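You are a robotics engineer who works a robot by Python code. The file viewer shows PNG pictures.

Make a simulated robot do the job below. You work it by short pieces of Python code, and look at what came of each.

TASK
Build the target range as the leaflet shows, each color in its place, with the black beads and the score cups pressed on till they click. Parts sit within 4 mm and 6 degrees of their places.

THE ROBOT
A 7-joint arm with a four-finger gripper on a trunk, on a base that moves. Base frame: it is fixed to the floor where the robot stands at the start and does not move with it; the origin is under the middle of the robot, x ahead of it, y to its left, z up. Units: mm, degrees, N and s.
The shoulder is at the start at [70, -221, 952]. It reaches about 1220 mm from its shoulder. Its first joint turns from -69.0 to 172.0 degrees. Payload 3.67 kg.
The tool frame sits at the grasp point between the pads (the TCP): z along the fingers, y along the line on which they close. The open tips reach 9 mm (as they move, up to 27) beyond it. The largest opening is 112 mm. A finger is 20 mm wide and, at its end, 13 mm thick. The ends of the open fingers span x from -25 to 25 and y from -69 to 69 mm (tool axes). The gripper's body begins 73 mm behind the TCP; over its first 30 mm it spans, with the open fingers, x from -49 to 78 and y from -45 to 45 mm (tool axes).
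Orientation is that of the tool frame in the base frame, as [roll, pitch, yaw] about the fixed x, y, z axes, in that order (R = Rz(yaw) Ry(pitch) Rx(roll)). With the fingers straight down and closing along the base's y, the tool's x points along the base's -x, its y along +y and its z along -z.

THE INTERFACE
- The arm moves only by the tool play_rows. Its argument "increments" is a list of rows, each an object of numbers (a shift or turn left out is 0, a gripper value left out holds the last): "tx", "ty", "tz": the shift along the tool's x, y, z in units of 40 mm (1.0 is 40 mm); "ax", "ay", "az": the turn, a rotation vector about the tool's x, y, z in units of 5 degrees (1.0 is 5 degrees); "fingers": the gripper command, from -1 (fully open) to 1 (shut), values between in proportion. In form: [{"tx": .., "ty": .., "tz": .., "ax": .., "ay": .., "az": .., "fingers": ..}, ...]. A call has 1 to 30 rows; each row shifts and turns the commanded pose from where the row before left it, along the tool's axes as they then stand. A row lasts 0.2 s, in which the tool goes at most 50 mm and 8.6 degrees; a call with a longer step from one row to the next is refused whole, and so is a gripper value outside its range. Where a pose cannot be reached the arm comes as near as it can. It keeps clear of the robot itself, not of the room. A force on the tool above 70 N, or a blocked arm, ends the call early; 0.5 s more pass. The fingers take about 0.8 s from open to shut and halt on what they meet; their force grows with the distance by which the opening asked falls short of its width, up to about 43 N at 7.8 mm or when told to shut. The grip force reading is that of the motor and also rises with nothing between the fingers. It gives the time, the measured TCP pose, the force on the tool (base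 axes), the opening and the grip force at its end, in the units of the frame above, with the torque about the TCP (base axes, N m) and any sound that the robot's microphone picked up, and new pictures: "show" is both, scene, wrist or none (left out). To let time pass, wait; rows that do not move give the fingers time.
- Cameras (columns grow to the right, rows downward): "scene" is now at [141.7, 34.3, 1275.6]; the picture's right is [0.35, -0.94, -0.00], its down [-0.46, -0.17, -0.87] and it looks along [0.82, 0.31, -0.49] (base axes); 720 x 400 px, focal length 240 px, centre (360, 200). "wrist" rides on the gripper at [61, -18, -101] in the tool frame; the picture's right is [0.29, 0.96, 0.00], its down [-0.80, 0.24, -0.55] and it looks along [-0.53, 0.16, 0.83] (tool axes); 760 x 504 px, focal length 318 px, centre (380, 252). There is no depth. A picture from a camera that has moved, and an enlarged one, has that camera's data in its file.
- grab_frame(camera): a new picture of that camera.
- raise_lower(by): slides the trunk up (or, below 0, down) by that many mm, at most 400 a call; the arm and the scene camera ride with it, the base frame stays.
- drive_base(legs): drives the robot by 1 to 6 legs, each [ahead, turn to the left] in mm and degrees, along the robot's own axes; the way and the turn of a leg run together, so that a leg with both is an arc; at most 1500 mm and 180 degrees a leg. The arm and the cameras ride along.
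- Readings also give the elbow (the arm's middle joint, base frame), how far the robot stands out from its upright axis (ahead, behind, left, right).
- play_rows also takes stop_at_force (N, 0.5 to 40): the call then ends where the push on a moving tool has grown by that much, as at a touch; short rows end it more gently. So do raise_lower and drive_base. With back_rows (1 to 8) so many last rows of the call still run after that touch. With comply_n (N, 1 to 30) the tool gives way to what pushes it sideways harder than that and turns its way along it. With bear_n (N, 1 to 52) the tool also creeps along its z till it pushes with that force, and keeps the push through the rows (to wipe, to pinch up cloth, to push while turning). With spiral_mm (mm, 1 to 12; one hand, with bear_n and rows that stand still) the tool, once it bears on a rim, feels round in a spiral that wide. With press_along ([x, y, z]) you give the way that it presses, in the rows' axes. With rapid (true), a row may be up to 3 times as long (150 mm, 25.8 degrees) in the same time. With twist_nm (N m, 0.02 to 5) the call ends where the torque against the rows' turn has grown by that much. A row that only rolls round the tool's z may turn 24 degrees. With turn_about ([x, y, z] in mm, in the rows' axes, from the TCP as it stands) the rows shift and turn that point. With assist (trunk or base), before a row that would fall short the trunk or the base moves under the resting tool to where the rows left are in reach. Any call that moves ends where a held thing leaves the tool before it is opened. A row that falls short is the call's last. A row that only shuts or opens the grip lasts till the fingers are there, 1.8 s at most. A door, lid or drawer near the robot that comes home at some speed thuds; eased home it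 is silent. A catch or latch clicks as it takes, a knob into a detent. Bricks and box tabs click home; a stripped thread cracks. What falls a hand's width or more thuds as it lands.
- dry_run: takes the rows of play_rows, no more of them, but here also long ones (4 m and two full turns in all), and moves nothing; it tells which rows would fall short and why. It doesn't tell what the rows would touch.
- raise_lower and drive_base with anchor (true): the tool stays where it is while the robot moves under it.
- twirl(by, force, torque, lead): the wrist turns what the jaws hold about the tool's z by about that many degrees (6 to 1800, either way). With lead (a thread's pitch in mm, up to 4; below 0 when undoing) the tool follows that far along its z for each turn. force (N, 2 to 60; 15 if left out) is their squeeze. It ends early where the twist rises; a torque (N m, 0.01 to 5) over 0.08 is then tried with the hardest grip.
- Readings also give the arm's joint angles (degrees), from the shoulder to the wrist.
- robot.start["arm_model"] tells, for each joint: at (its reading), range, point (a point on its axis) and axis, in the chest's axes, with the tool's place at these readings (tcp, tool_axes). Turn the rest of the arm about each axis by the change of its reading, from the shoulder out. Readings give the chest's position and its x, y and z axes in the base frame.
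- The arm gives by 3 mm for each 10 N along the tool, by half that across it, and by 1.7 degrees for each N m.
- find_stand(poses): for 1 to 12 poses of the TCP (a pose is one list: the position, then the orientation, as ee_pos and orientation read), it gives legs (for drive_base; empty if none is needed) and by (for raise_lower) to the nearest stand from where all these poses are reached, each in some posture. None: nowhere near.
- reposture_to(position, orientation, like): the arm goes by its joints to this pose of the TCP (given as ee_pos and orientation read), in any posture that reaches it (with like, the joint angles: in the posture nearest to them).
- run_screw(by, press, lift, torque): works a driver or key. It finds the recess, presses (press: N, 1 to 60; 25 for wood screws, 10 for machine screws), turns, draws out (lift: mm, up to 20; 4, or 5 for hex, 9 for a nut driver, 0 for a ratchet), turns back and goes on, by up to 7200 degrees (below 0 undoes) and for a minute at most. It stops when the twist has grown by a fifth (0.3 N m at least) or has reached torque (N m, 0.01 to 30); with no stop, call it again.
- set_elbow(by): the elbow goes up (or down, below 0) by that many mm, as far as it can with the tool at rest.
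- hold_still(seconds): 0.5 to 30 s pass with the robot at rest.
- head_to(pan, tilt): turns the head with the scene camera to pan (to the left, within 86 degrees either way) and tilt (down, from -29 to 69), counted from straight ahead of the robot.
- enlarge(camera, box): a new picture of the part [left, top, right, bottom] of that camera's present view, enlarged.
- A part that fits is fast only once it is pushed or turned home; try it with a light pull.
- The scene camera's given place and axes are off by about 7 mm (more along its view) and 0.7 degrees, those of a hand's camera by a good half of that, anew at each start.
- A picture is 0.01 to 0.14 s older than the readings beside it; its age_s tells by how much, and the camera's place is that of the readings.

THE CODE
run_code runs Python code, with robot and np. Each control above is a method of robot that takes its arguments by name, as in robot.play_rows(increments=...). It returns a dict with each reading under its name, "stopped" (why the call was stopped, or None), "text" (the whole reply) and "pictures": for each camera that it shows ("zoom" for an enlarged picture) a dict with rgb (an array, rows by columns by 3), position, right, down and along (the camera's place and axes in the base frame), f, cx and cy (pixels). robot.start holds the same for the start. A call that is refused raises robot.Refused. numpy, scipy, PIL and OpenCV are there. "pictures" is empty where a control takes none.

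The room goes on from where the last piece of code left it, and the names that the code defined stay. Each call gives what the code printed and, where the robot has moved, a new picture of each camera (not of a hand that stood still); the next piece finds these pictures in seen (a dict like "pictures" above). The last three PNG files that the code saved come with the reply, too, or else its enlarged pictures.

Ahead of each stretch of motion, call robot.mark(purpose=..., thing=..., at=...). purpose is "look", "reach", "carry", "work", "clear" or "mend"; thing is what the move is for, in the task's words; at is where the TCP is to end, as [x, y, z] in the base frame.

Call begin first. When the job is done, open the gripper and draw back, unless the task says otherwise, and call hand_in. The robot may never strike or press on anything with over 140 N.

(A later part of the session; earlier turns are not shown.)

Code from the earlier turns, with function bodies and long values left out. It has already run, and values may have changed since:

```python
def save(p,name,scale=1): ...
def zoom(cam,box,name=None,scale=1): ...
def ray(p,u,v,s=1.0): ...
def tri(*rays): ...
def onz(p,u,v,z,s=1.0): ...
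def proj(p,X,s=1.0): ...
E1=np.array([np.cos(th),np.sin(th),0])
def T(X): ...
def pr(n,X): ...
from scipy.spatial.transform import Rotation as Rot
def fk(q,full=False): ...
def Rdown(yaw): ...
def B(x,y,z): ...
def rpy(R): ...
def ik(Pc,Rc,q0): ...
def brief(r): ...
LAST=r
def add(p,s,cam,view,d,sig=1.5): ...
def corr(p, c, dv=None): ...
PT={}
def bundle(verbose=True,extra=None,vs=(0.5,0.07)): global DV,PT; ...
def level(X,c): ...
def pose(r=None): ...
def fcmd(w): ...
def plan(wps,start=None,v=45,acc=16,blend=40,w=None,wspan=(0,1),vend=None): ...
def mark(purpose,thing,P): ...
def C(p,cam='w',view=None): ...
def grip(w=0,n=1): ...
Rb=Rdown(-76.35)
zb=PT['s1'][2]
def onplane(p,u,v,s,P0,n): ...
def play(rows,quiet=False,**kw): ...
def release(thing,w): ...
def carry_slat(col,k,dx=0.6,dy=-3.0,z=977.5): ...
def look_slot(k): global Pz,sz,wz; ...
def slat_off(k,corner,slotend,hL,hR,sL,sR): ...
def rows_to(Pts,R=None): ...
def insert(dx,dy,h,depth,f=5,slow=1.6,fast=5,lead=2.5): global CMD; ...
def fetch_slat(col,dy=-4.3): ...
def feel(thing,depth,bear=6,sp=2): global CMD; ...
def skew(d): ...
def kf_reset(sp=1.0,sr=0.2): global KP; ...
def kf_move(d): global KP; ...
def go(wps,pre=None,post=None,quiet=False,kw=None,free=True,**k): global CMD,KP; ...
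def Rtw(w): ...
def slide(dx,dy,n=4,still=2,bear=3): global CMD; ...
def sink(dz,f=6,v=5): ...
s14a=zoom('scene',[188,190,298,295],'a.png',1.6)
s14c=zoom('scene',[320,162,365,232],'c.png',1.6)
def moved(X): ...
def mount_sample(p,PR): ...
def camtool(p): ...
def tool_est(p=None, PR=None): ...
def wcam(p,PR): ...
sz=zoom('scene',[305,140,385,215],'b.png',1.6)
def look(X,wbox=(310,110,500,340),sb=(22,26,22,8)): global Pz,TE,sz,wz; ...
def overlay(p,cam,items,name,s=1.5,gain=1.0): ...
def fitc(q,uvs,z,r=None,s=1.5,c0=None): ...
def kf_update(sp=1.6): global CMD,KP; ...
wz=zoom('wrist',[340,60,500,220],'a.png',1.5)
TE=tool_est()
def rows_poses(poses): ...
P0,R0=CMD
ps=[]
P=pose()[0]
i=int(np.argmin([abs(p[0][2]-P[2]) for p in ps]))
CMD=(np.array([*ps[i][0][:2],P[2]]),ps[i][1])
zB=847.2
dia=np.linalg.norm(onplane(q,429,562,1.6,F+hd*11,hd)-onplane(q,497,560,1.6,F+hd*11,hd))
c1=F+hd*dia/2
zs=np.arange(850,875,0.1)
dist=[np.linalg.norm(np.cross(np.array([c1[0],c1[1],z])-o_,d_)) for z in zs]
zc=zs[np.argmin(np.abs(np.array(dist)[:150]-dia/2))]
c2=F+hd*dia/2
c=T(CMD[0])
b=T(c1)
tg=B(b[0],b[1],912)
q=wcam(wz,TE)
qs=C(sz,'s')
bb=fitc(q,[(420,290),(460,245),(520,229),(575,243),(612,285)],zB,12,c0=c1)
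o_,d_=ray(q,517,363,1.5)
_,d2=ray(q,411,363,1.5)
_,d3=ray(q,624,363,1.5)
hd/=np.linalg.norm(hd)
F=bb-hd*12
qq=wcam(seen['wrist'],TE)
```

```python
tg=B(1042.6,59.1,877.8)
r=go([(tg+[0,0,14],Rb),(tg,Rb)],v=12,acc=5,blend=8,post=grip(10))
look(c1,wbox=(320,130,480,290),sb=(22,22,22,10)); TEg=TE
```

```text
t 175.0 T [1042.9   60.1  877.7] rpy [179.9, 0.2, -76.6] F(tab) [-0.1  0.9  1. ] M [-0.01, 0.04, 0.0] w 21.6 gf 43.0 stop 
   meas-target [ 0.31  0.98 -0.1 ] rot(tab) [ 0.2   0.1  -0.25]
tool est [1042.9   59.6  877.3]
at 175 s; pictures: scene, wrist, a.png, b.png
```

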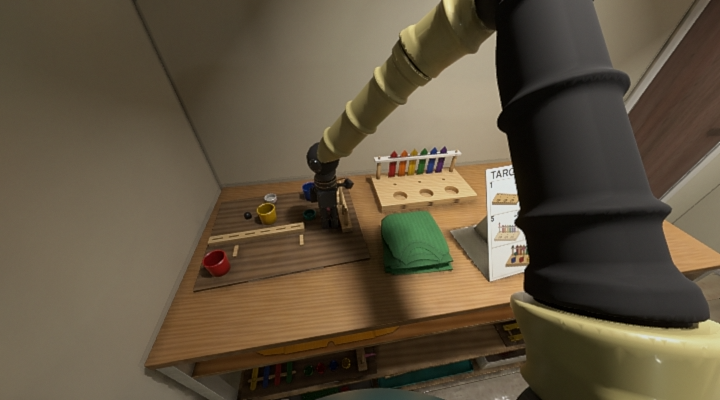

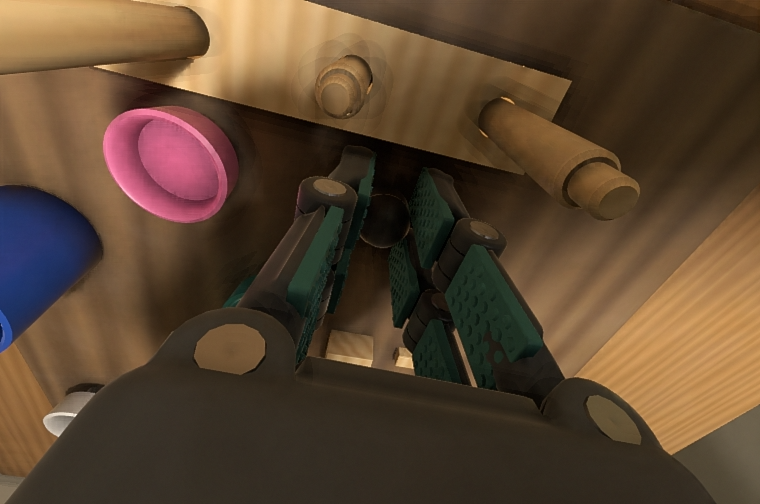

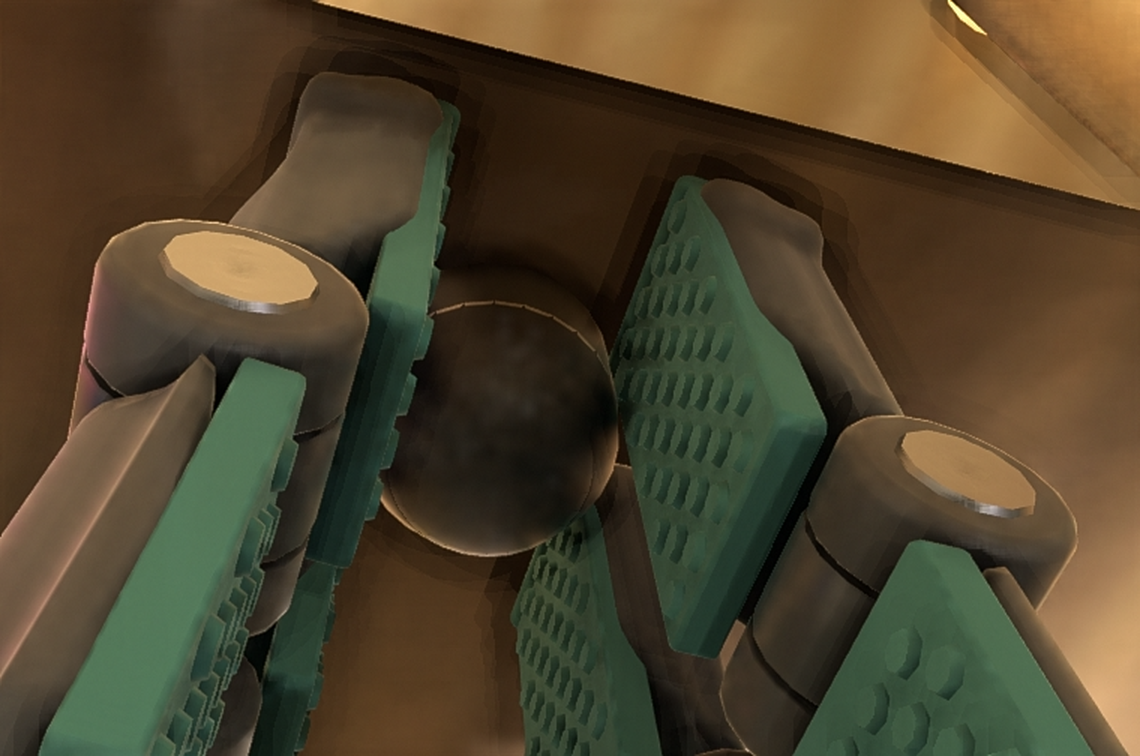

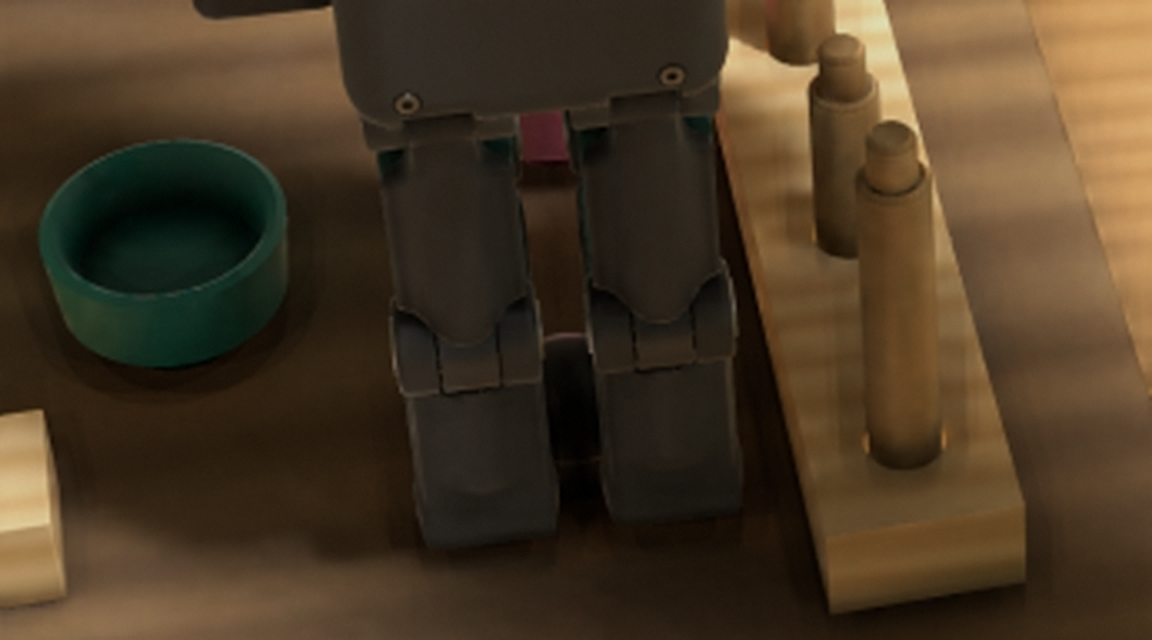

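```python
q=camtool(wz); zt_=TEg[0][2]
print('seam',fitc(q,[(432,315),(493,301),(555,320),(595,350)],zt_-857,12,c0=[0,0]),'sphere',onz(q,496,432,zt_-858.3,1.5))
c=T(CMD[0]); tg=B(1239.2,-151.2,1009)
mark('carry','black bead',tg-[0,0,17])
r=go([(B(c[0],c[1],1030),CMD[1]),(B(1239.2,-151.2,1040),Rb),(tg,Rb)],blend=[40,26],v=44,acc=9)
look(B(1239.2,-151.2,972),wbox=(320,130,480,290),sb=(20,20,20,14))
```

```text
res [-0.05, 0.13, -0.15, 0.06]
seam [-0.3  0.3 20.3] sphere [-0.5  1.  19. ]
t 178.6 T [1241.3 -149.  1010.1] rpy [180.0, 0.2, -76.6] F(tab) [ 1.   0.  -0.2] M [-0.01, -0.02, -0.01] w 21.6 gf 42.3 stop 
   meas-target [2.12 2.17 1.1 ] rot(tab) [ 0.2  -0.   -0.25]
tool est [1241.3 -149.7 1009.6]
at 179 s; pictures: scene, wrist, a.png, b.png
```

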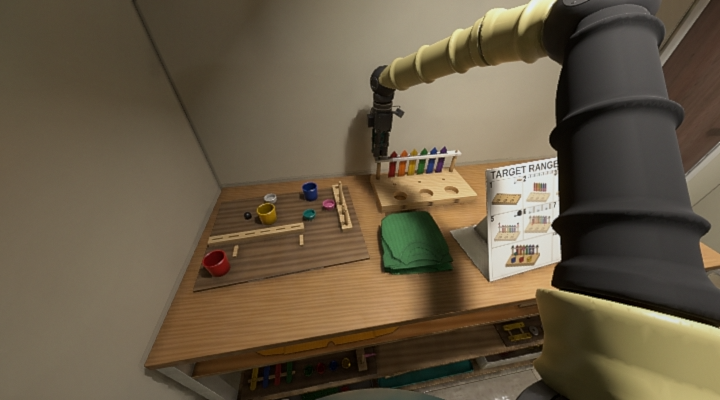

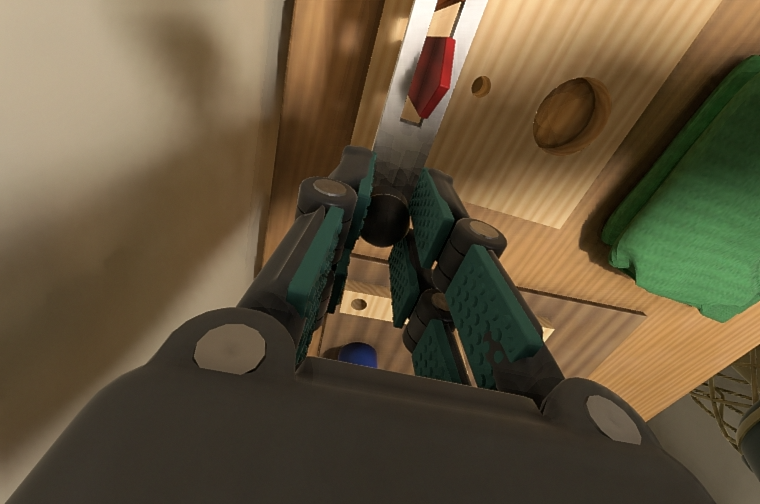

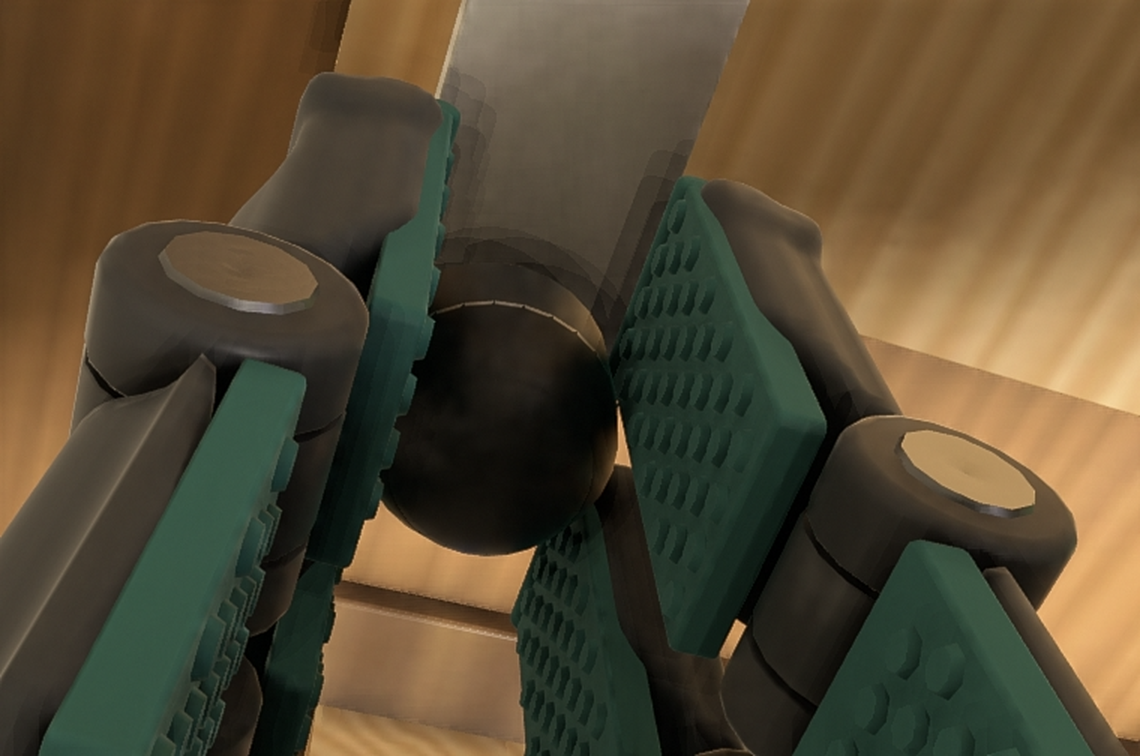

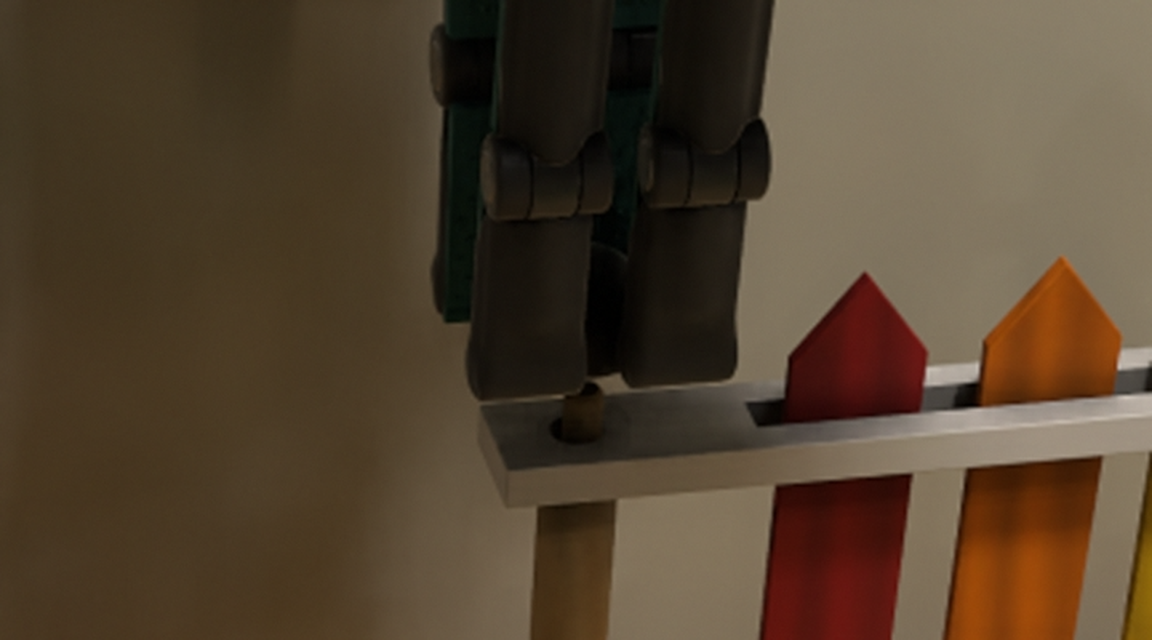

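```python
w19=zoom('wrist',[370,60,500,170],'a.png',1.5)
q=wcam(wz,TE); zr=963.0
for n,uv in [('far',(465,0)),('far',(441,95)),('near',(750,0)),('near',(690,165))]: pr(n,onz(q,*uv,zr,1.5))
qs=C(sz,'s')
for n,uv,z in [('hole',(578,430),zr),('tenon top',(586,391),972.3),('corner BL',(481,406),zr),('corner FL',(509,470),zr),('slot a',(745,403),zr),('slot b',(757,427),zr)]: pr(n,onz(qs,*uv,z,1.6))
for n,uv in [('tenon top',(586,391)),('tenon base',(582,428)),('post',(577,510)),('post',(571,630))]: pr(n,onplane(qs,*uv,1.6,B(1239.3,0,0),E1))
for n,uv in [('gap',(605,385)),('gap',(611,220))]: pr(n,onplane(qs,*uv,1.6,TE[0]-E1*20,E1))
print('CMD',T(CMD[0]))
```

```text
far                    [1258.3  129.2  963. ]  table: [1252.2 -179.   963. ]
far                    [1255.8  138.3  963. ]  table: [1252.  -169.7  963. ]
near                   [1234.7  115.4  963. ]  table: [1225.9 -186.7  963. ]
near                   [1230.4  131.6  963. ]  table: [1225.7 -170.   963. ]
hole                   [1238.4  153.2  963. ]  table: [1238.6 -150.9  963. ]
tenon top              [1237.6  152.1  972.3]  table: [1237.7 -151.8  972.3]
corner BL              [1246.4  172.6  963. ]  table: [1251.2 -134.   963. ]
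corner FL              [1222.1  166.7  963. ]  table: [1226.1 -133.9  963. ]
slot a                 [1251.3  119.6  963. ]  table: [1243.  -186.6  963. ]
slot b                 [1242.   117.5  963. ]  table: [1233.5 -186.4  963. ]
tenon top              [1239.3  152.1  971.3]  table: [1239.3 -152.3  971.3]
tenon base             [1239.2  152.4  963. ]  table: [1239.3 -151.9  963. ]
post                   [1239.3  152.3  944. ]  table: [1239.3 -152.   944. ]
post                   [1239.4  152.   915.3]  table: [1239.3 -152.4  915.3]
gap                    [1221.5  149.1  983. ]  table: [1221.3 -150.8  983. ]
gap                    [1221.3  150.1 1018.4]  table: [1221.3 -149.8 1018.4]
CMD [1239.3 -151.1 1009.2]
at 179 s; pictures: a.png
```

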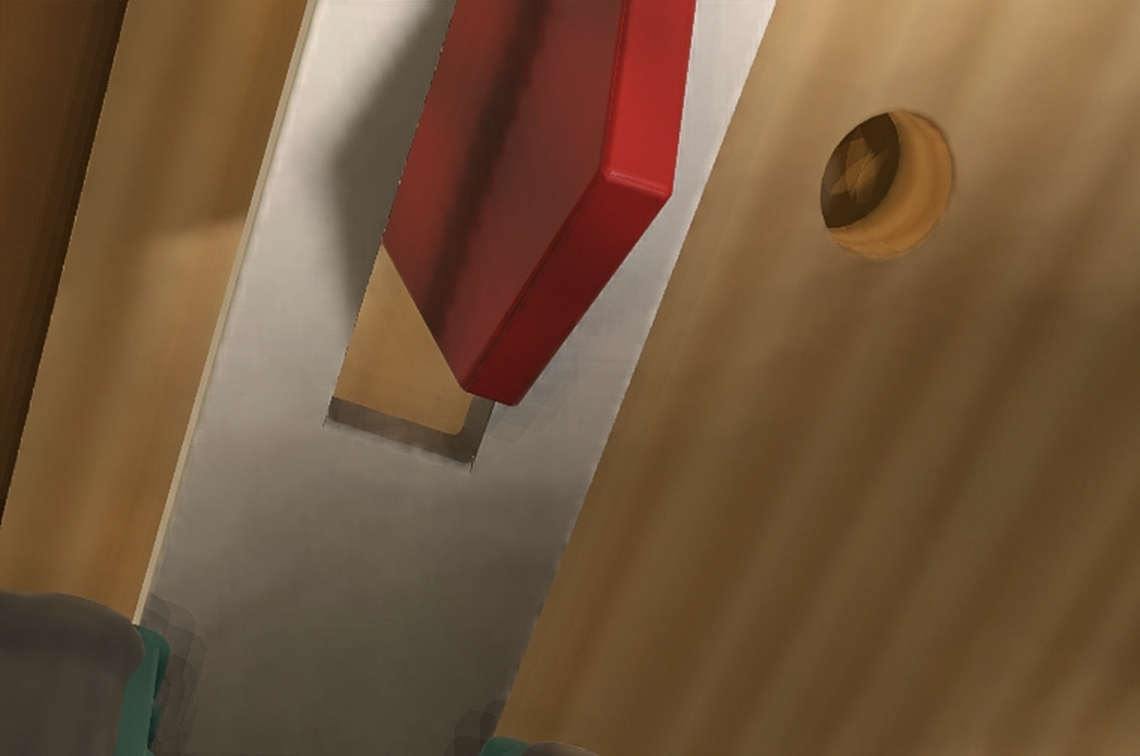

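```python
q=wcam(w19,TE); e=(onz(q,327,420,zr,1.5)+onz(q,473,463,zr,1.5))/2; pr('slot end',e); print('st1',T(onz(q,888,185,zb,1.5)-PT['st1']))
CMD=(CMD[0]+B(1.0,1.3,0),CMD[1])
_kfm=kf_move
def kf_move(d):
    global KP
    _kfm(d); KP+=np.diag([0.35**2]*3+[np.radians(0.03)**2]*3)
mark('work','black bead',B(1239.1,-152,993))
d=insert(-1.1,-2.5,7.3,10,f=6,slow=1.4,fast=2.5,lead=2.0)
look(B(1239.2,-151.2,972),wbox=(370,60,500,170),sb=(20,20,20,14))
```

```text
slot end               [1246.9  119.7  963. ]  table: [1238.8 -185.5  963. ]
st1 [-0.5  1.3 -0. ]
t 180.7 T [1238.3 -152.1  999.5] rpy [180.0, 0.2, -76.6] F(tab) [0.6 0.2 3. ] M [-0.02, 0.01, -0.01] w 21.6 gf 42.6 stop stopped in row 8: the force on the tool changed by as much as was asked; the commanded pose now lies on the row's line, as far along as the tool got
sunk 10.6 depth 3.3
tool est [1237.8 -152.  1000.1]
at 181 s; pictures: scene, wrist, a.png, b.png
```

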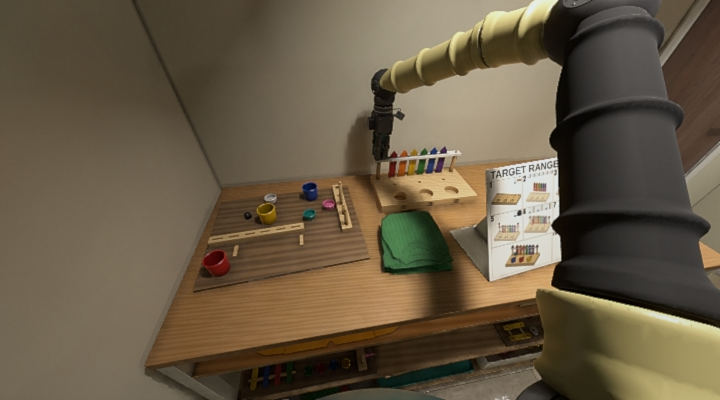

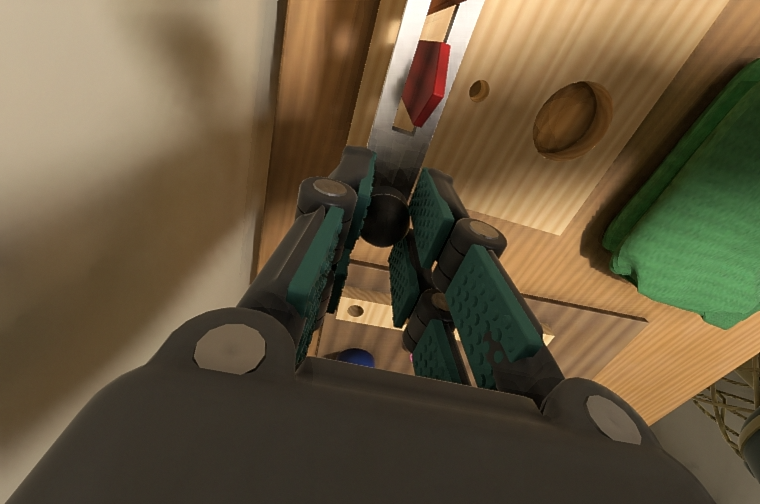

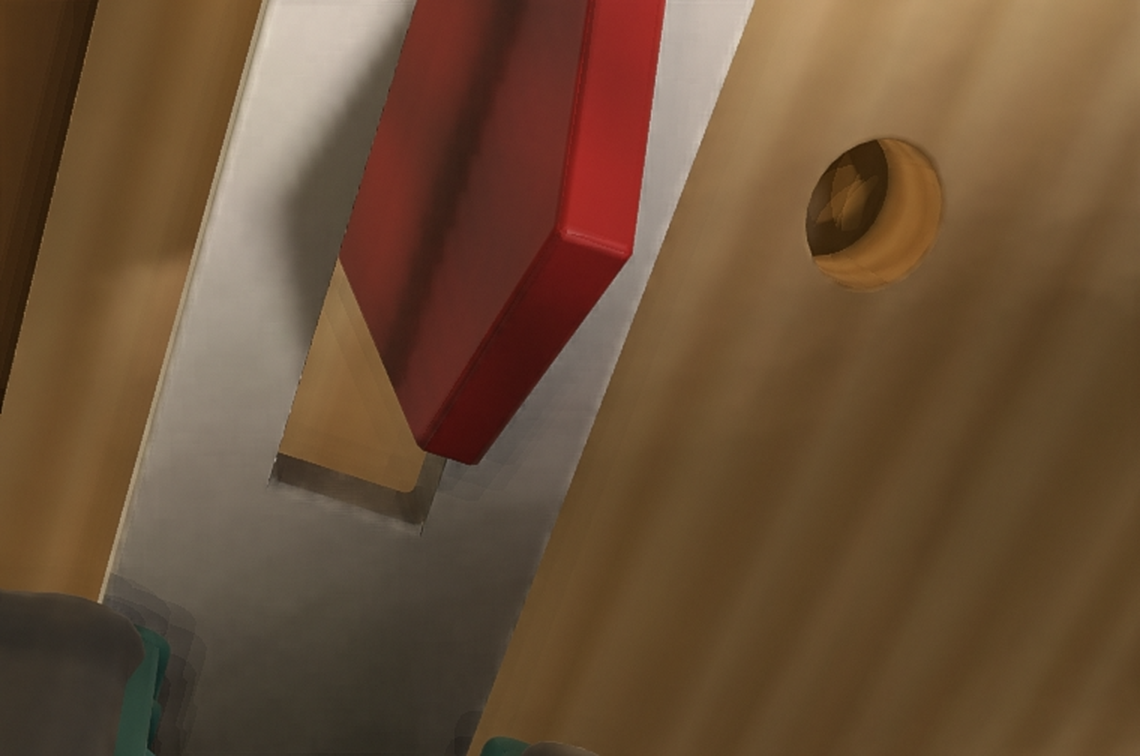

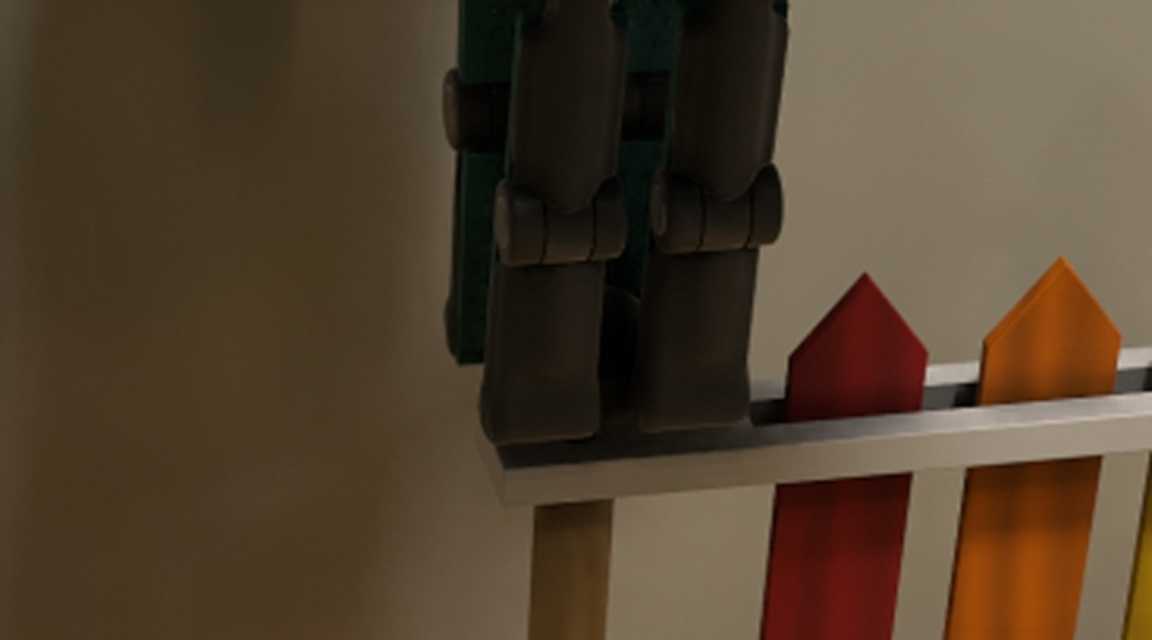

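```python
z0=pose()[0][2]
r=play([dict()]*6,bear_n=24); print(r['text']); print('sank',z0-pose()[0][2])
look(B(1239.2,-151.2,972),wbox=(320,130,480,290),sb=(20,20,20,14))
```

```text
t 182.4 T [1238.6 -152.4  989.8] rpy [180.0, 0.1, -76.6] F(tab) [-0.3 -0.7 11.7] M [-0.05, 0.03, 0.03] w 21.6 gf 42.7 stop 
   mean force : [0.17, 0.08, 13.3]
   heard : snap
time: 182.4
ee_pos: [1238.7, 151.8, 989.8]
orientation: [180.0, 0.1, -76.6]
force: [-0.1, -0.7, 11.7]
mean force: [0.17, 0.08, 13.3]
moment: [-0.05, 0.03, 0.03]
grip_width: 21.6
gripper_force: 42.7
joint angles: [130.6, 29.8, 26.4, 80.6, -44.2, -64.0, -62.6]
elbow: [884.9, -116.6, 1397.5]
joints allow a turn about the tool's z of: [290.0, -120.0]
trunk travel left (down, up): [-571.0, 269.0]
robot x, y, heading: [304.5, 154.7, 21.6]
stands out: [927.0, 280.0, 300.0, 558.0]
chest position: [307.4, 154.5, 1122.1]
chest axes: [[0.9317, 0.3632, 0.0006], [-0.3632, 0.9317, 0.0002], [-0.0005, -0.0004, 1.0]]
head pan, tilt: [-18.0, 40.1]
heard: snap
sank 9.700000000000045
tool est [1238.9 -152.4  989.6]
at 182 s; pictures: scene, wrist, a.png, b.png
```

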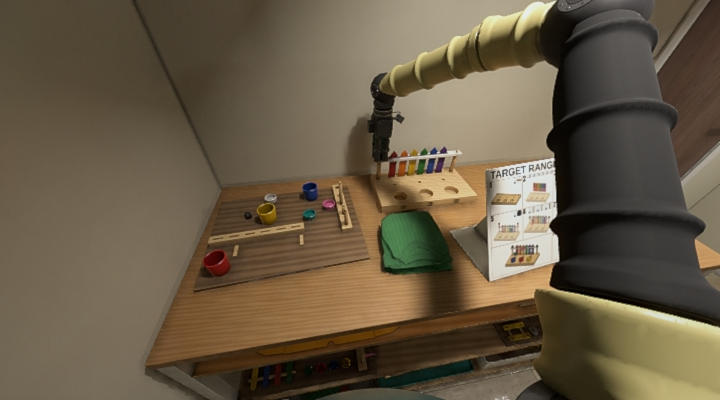

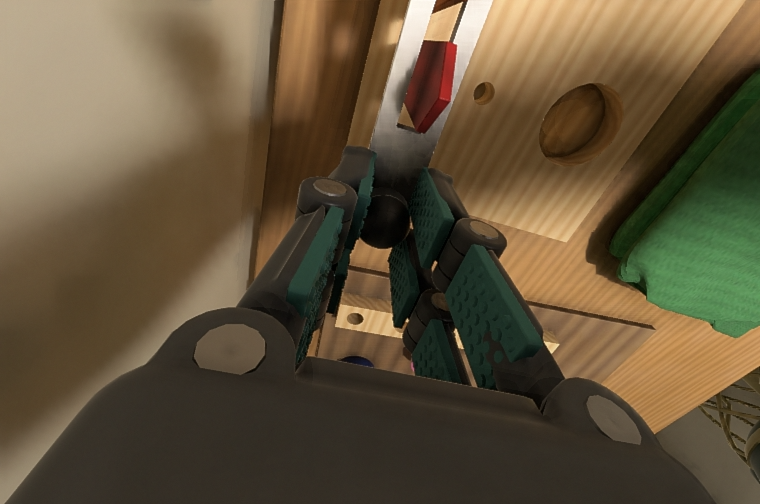

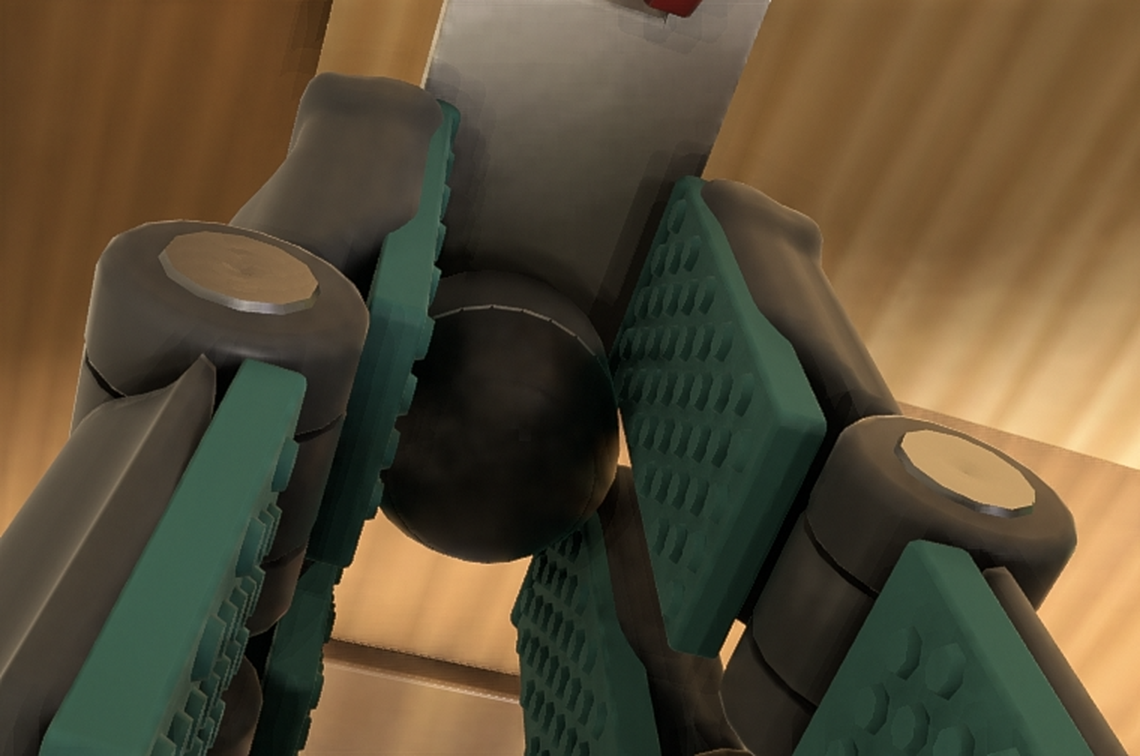

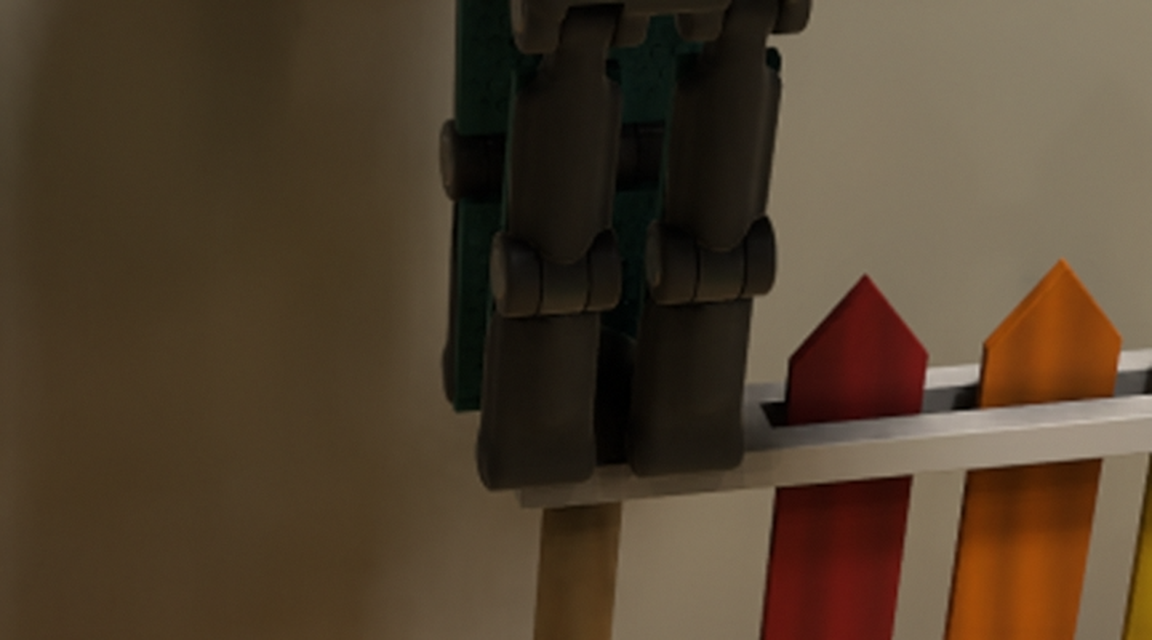

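```python
def unload_release(thing,w,F=None):
    global CMD
    F=LAST['force'][2] if F is None else F
    mark('clear',thing,pose()[0]); up=max(0.3*F,0)
    r=play([dict(tz=-up/40),dict(fingers=fcmd(w))])
    P=CMD[0].copy(); P[2]=pose()[0][2]; CMD=(P,CMD[1]); KP[2,2]+=2; return r
unload_release('black bead',42)
c=T(CMD[0]); b=T(c2)+[-2,0,0]; tg=B(b[0],b[1],912)
mark('reach','black bead',B(b[0],b[1],878))
rows=plan([(B(c[0],c[1],1045),CMD[1]),(B(b[0],b[1],1010),Rb),(tg,Rb)],start=CMD,blend=[28,40],v=48,acc=11); print(robot.dry_run(increments=rows)['text'])
r=go([(B(c[0],c[1],1045),CMD[1]),(B(b[0],b[1],1010),Rb),(tg,Rb)],blend=[28,40],v=48,acc=11)
look(c2,wbox=(320,110,480,270),sb=(22,26,22,10))
```

```text
t 183.4 T [1238.3 -152.9  989. ] rpy [180.0, 0.1, -76.6] F(tab) [-0.2 -0.1 -0.4] M [-0.01, 0.04, 0.01] w 41.6 gf 0.1 stop 
every row is in reach
t 187.4 T [1123.9  334.2  912.5] rpy [180.0, 0.1, -76.6] F(tab) [ 0.1 -1.2  0.1] M [0.01, 0.0, 0.01] w 41.6 gf 0.0 stop 
   meas-target [-1.33 -1.08  0.5 ] rot(tab) [ 0.1  -0.   -0.25]
tool est [1123.8  333.8  912.2]
at 187 s; pictures: scene, wrist, a.png, b.png
```

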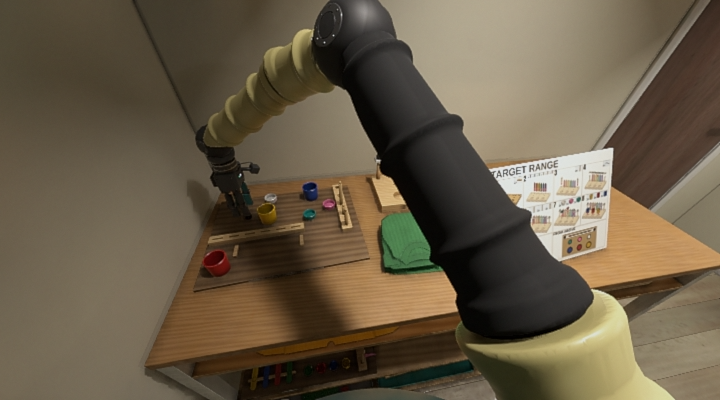

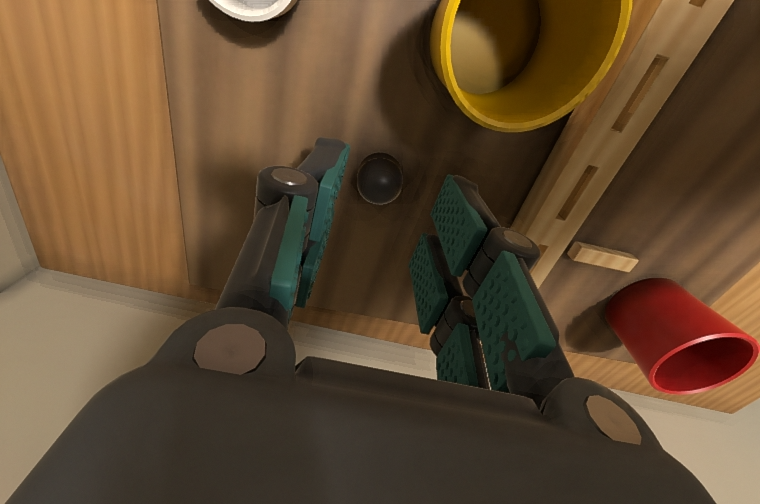

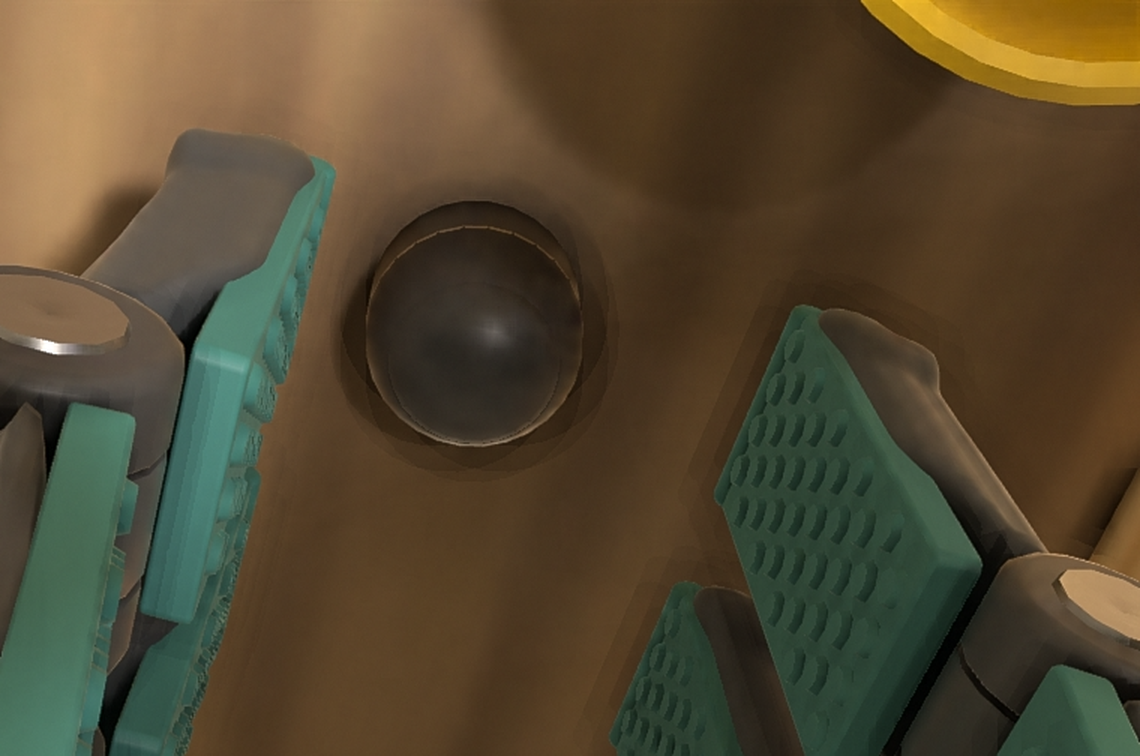

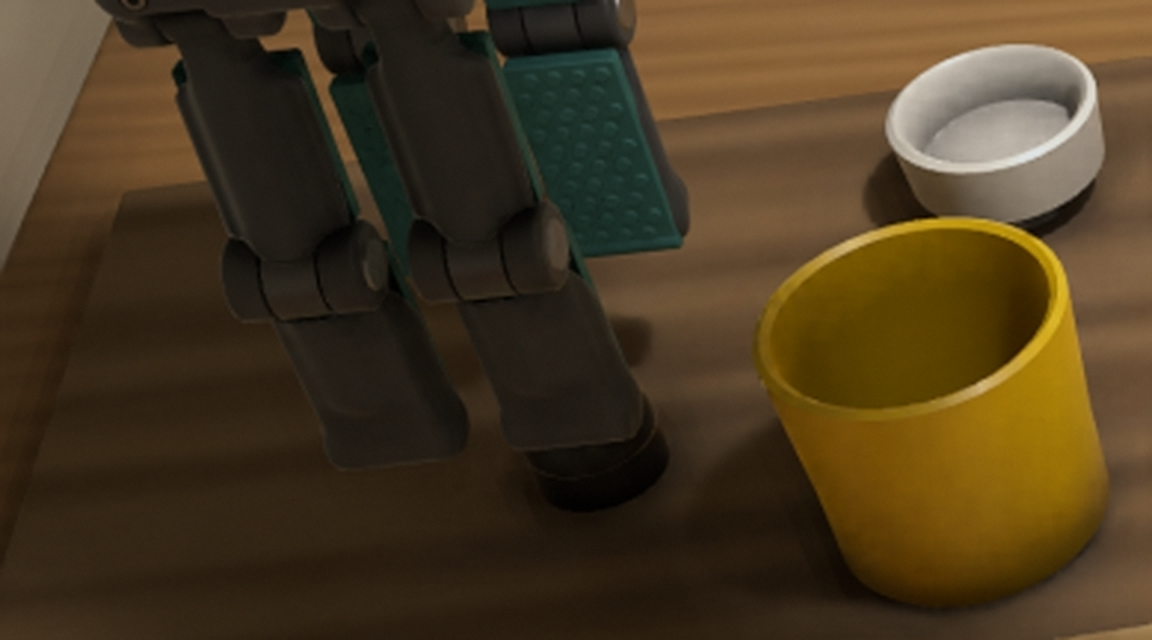

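```python
q=wcam(wz,TE)
bb=fitc(q,[(378,262),(420,215),(475,201),(530,217),(570,260)],zB,12,c0=c2); pr('bottom',bb)
b2=fitc(q,[(372,290),(415,241),(475,226),(535,243),(575,290)],857,12,c0=c2); pr('seam',b2); pr('sphere',onz(q,474,337,858.3,1.5))
print('CMD',T(CMD[0]))
def aim(X,keep=0.35):
    # command for wanting the tool at X: a part of the present error stays
    return np.array(X)-keep*(TE[0]-CMD[0])
tg=aim([*((bb+b2)/2)[:2],878.3]); print(T(tg))
r=go([(tg+[0,0,14],Rb),(tg,Rb)],v=12,acc=5,blend=8,post=grip(10))
look(c2,wbox=(320,130,480,290),sb=(22,22,22,10)); TEg=TE
```

```text
res [0.09, 0.02, -0.06, -0.06, 0.14]
bottom                 [1012.7  593.3  847.2]  table: [1126.1  330.7  847.2]
   res [0.09, 0.02, -0.12, 0.03, 0.09]
seam                   [1012.9  593.1  857. ]  table: [1126.3  330.4  857. ]
sphere                 [1012.8  593.   858.3]  table: [1126.2  330.4  858.3]
CMD [1125.2  335.2  912.2]
[1126.7  331.   878.3]
t 189.2 T [1126.3  332.3  877.9] rpy [-180.0, 0.0, -76.6] F(tab) [0.  0.2 0.8] M [-0.02, 0.04, 0.01] w 21.1 gf 42.4 stop 
   meas-target [-0.34  1.23 -0.42] rot(tab) [-0.   -0.   -0.25]
tool est [1126.   331.9  878.1]
at 189 s; pictures: scene, wrist, a.png, b.png
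```

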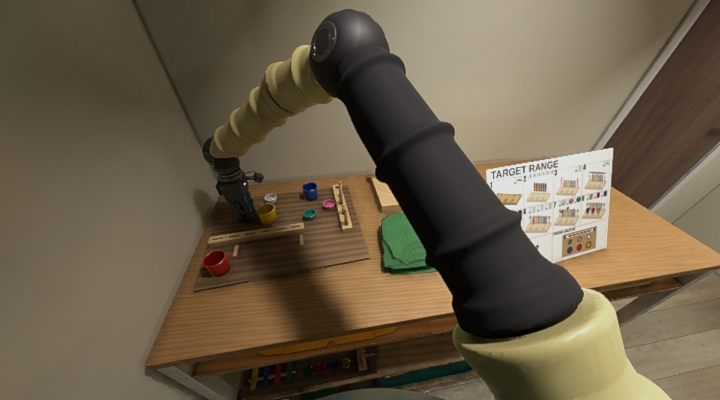

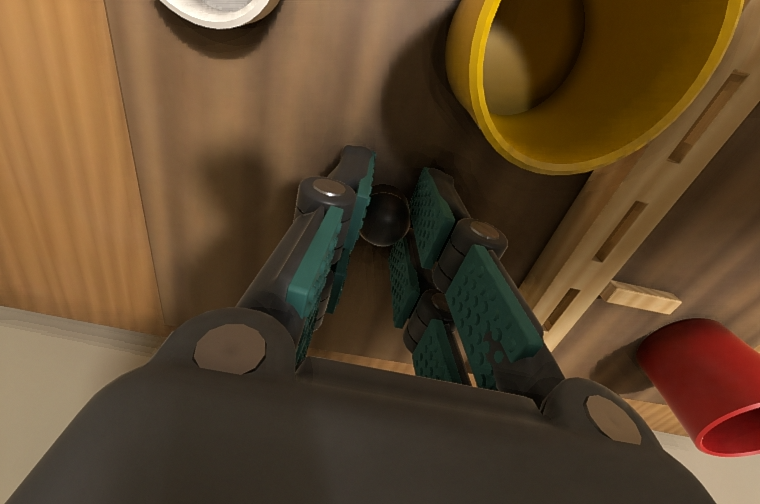

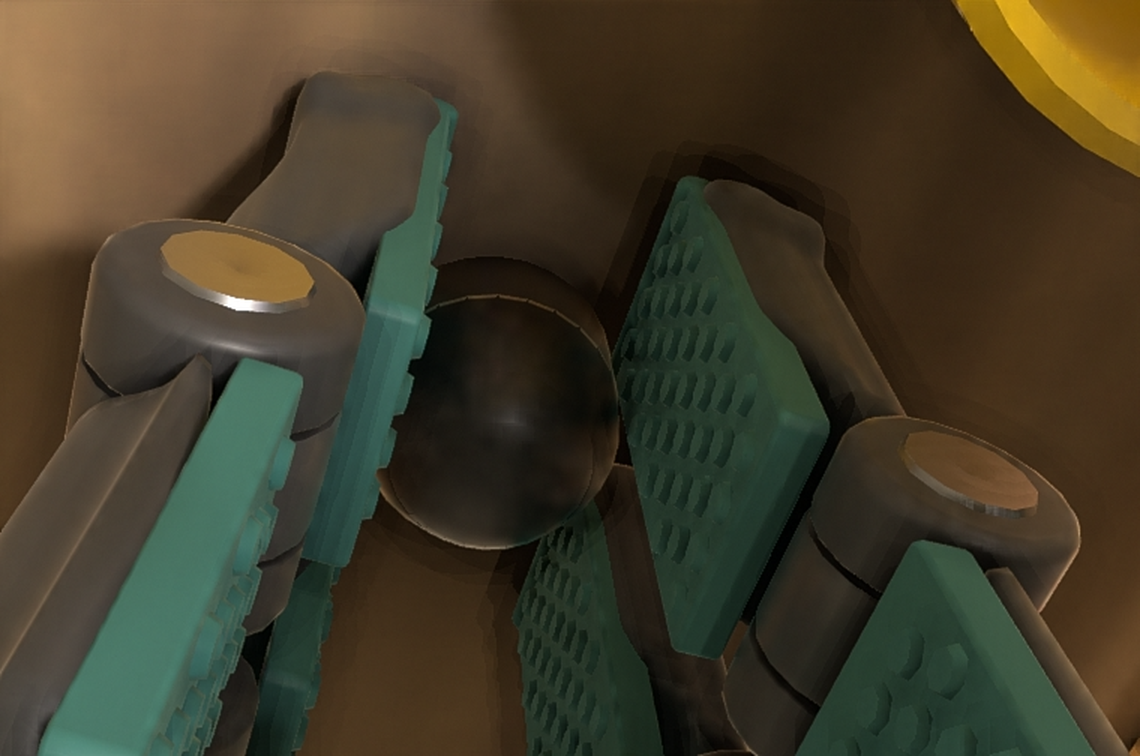

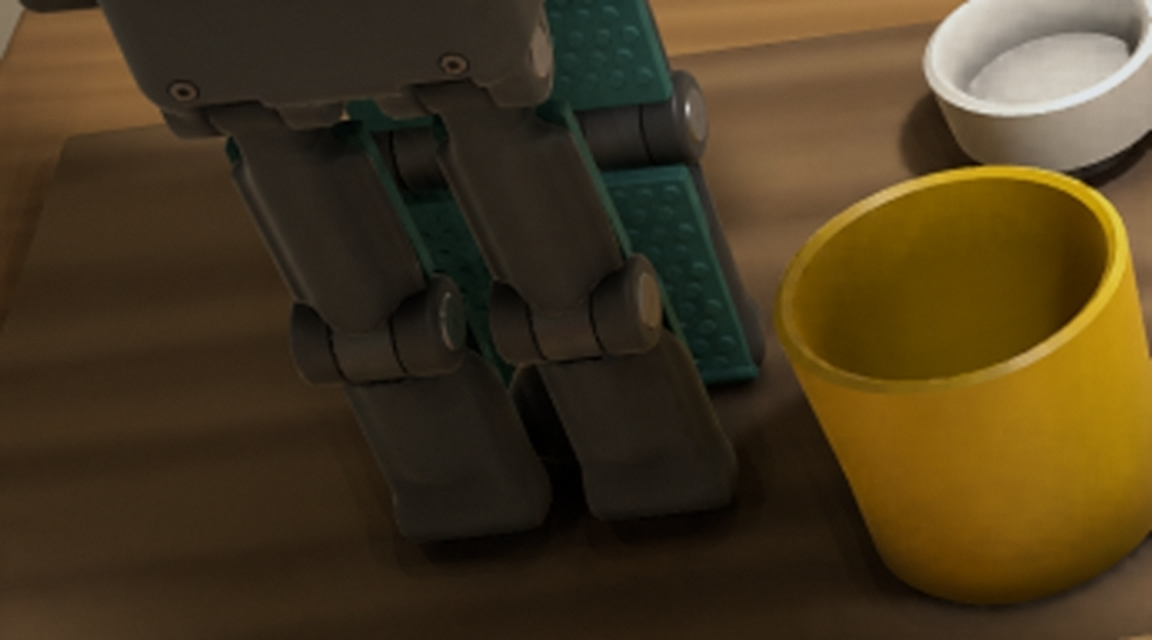

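```python
q=camtool(wz); zt_=TEg[0][2]
bt=fitc(q,[(432,307),(498,295),(557,313),(595,343)],zt_-857,12,c0=[0,0]); print('seam',bt)
c=T(CMD[0]); tg=B(1236.0,-463.3,1040)
mark('carry','black bead',tg-[0,0,48])
r=go([(B(c[0],c[1],1010),CMD[1]),(B(1170,20,1060),Rb),(B(1236.0,-463.3,1068),Rb),(tg,Rb)],blend=[45,100,24],v=48,acc=10)
look(B(1236,-463,972),wbox=(330,110,470,250),sb=(20,24,20,12))
s20=zoom('scene',[368,140,468,190],'c.png',1.6)
```

```text
res [0.02, 0.02, -0.08, 0.06]
seam [ 0.   0.2 21.1]
t 194.9 T [1233.5 -464.6 1037.9] rpy [-180.0, 0.1, -76.6] F(tab) [ 0.6 -0.1  0.5] M [-0.03, 0.03, 0.02] w 21.1 gf 42.9 stop 
   meas-target [-2.46 -1.32 -2.1 ] rot(tab) [ 0.1  -0.   -0.25]
tool est [1233.8 -465.  1038.1]
at 195 s; pictures: scene, wrist, a.png, b.png, c.png
```

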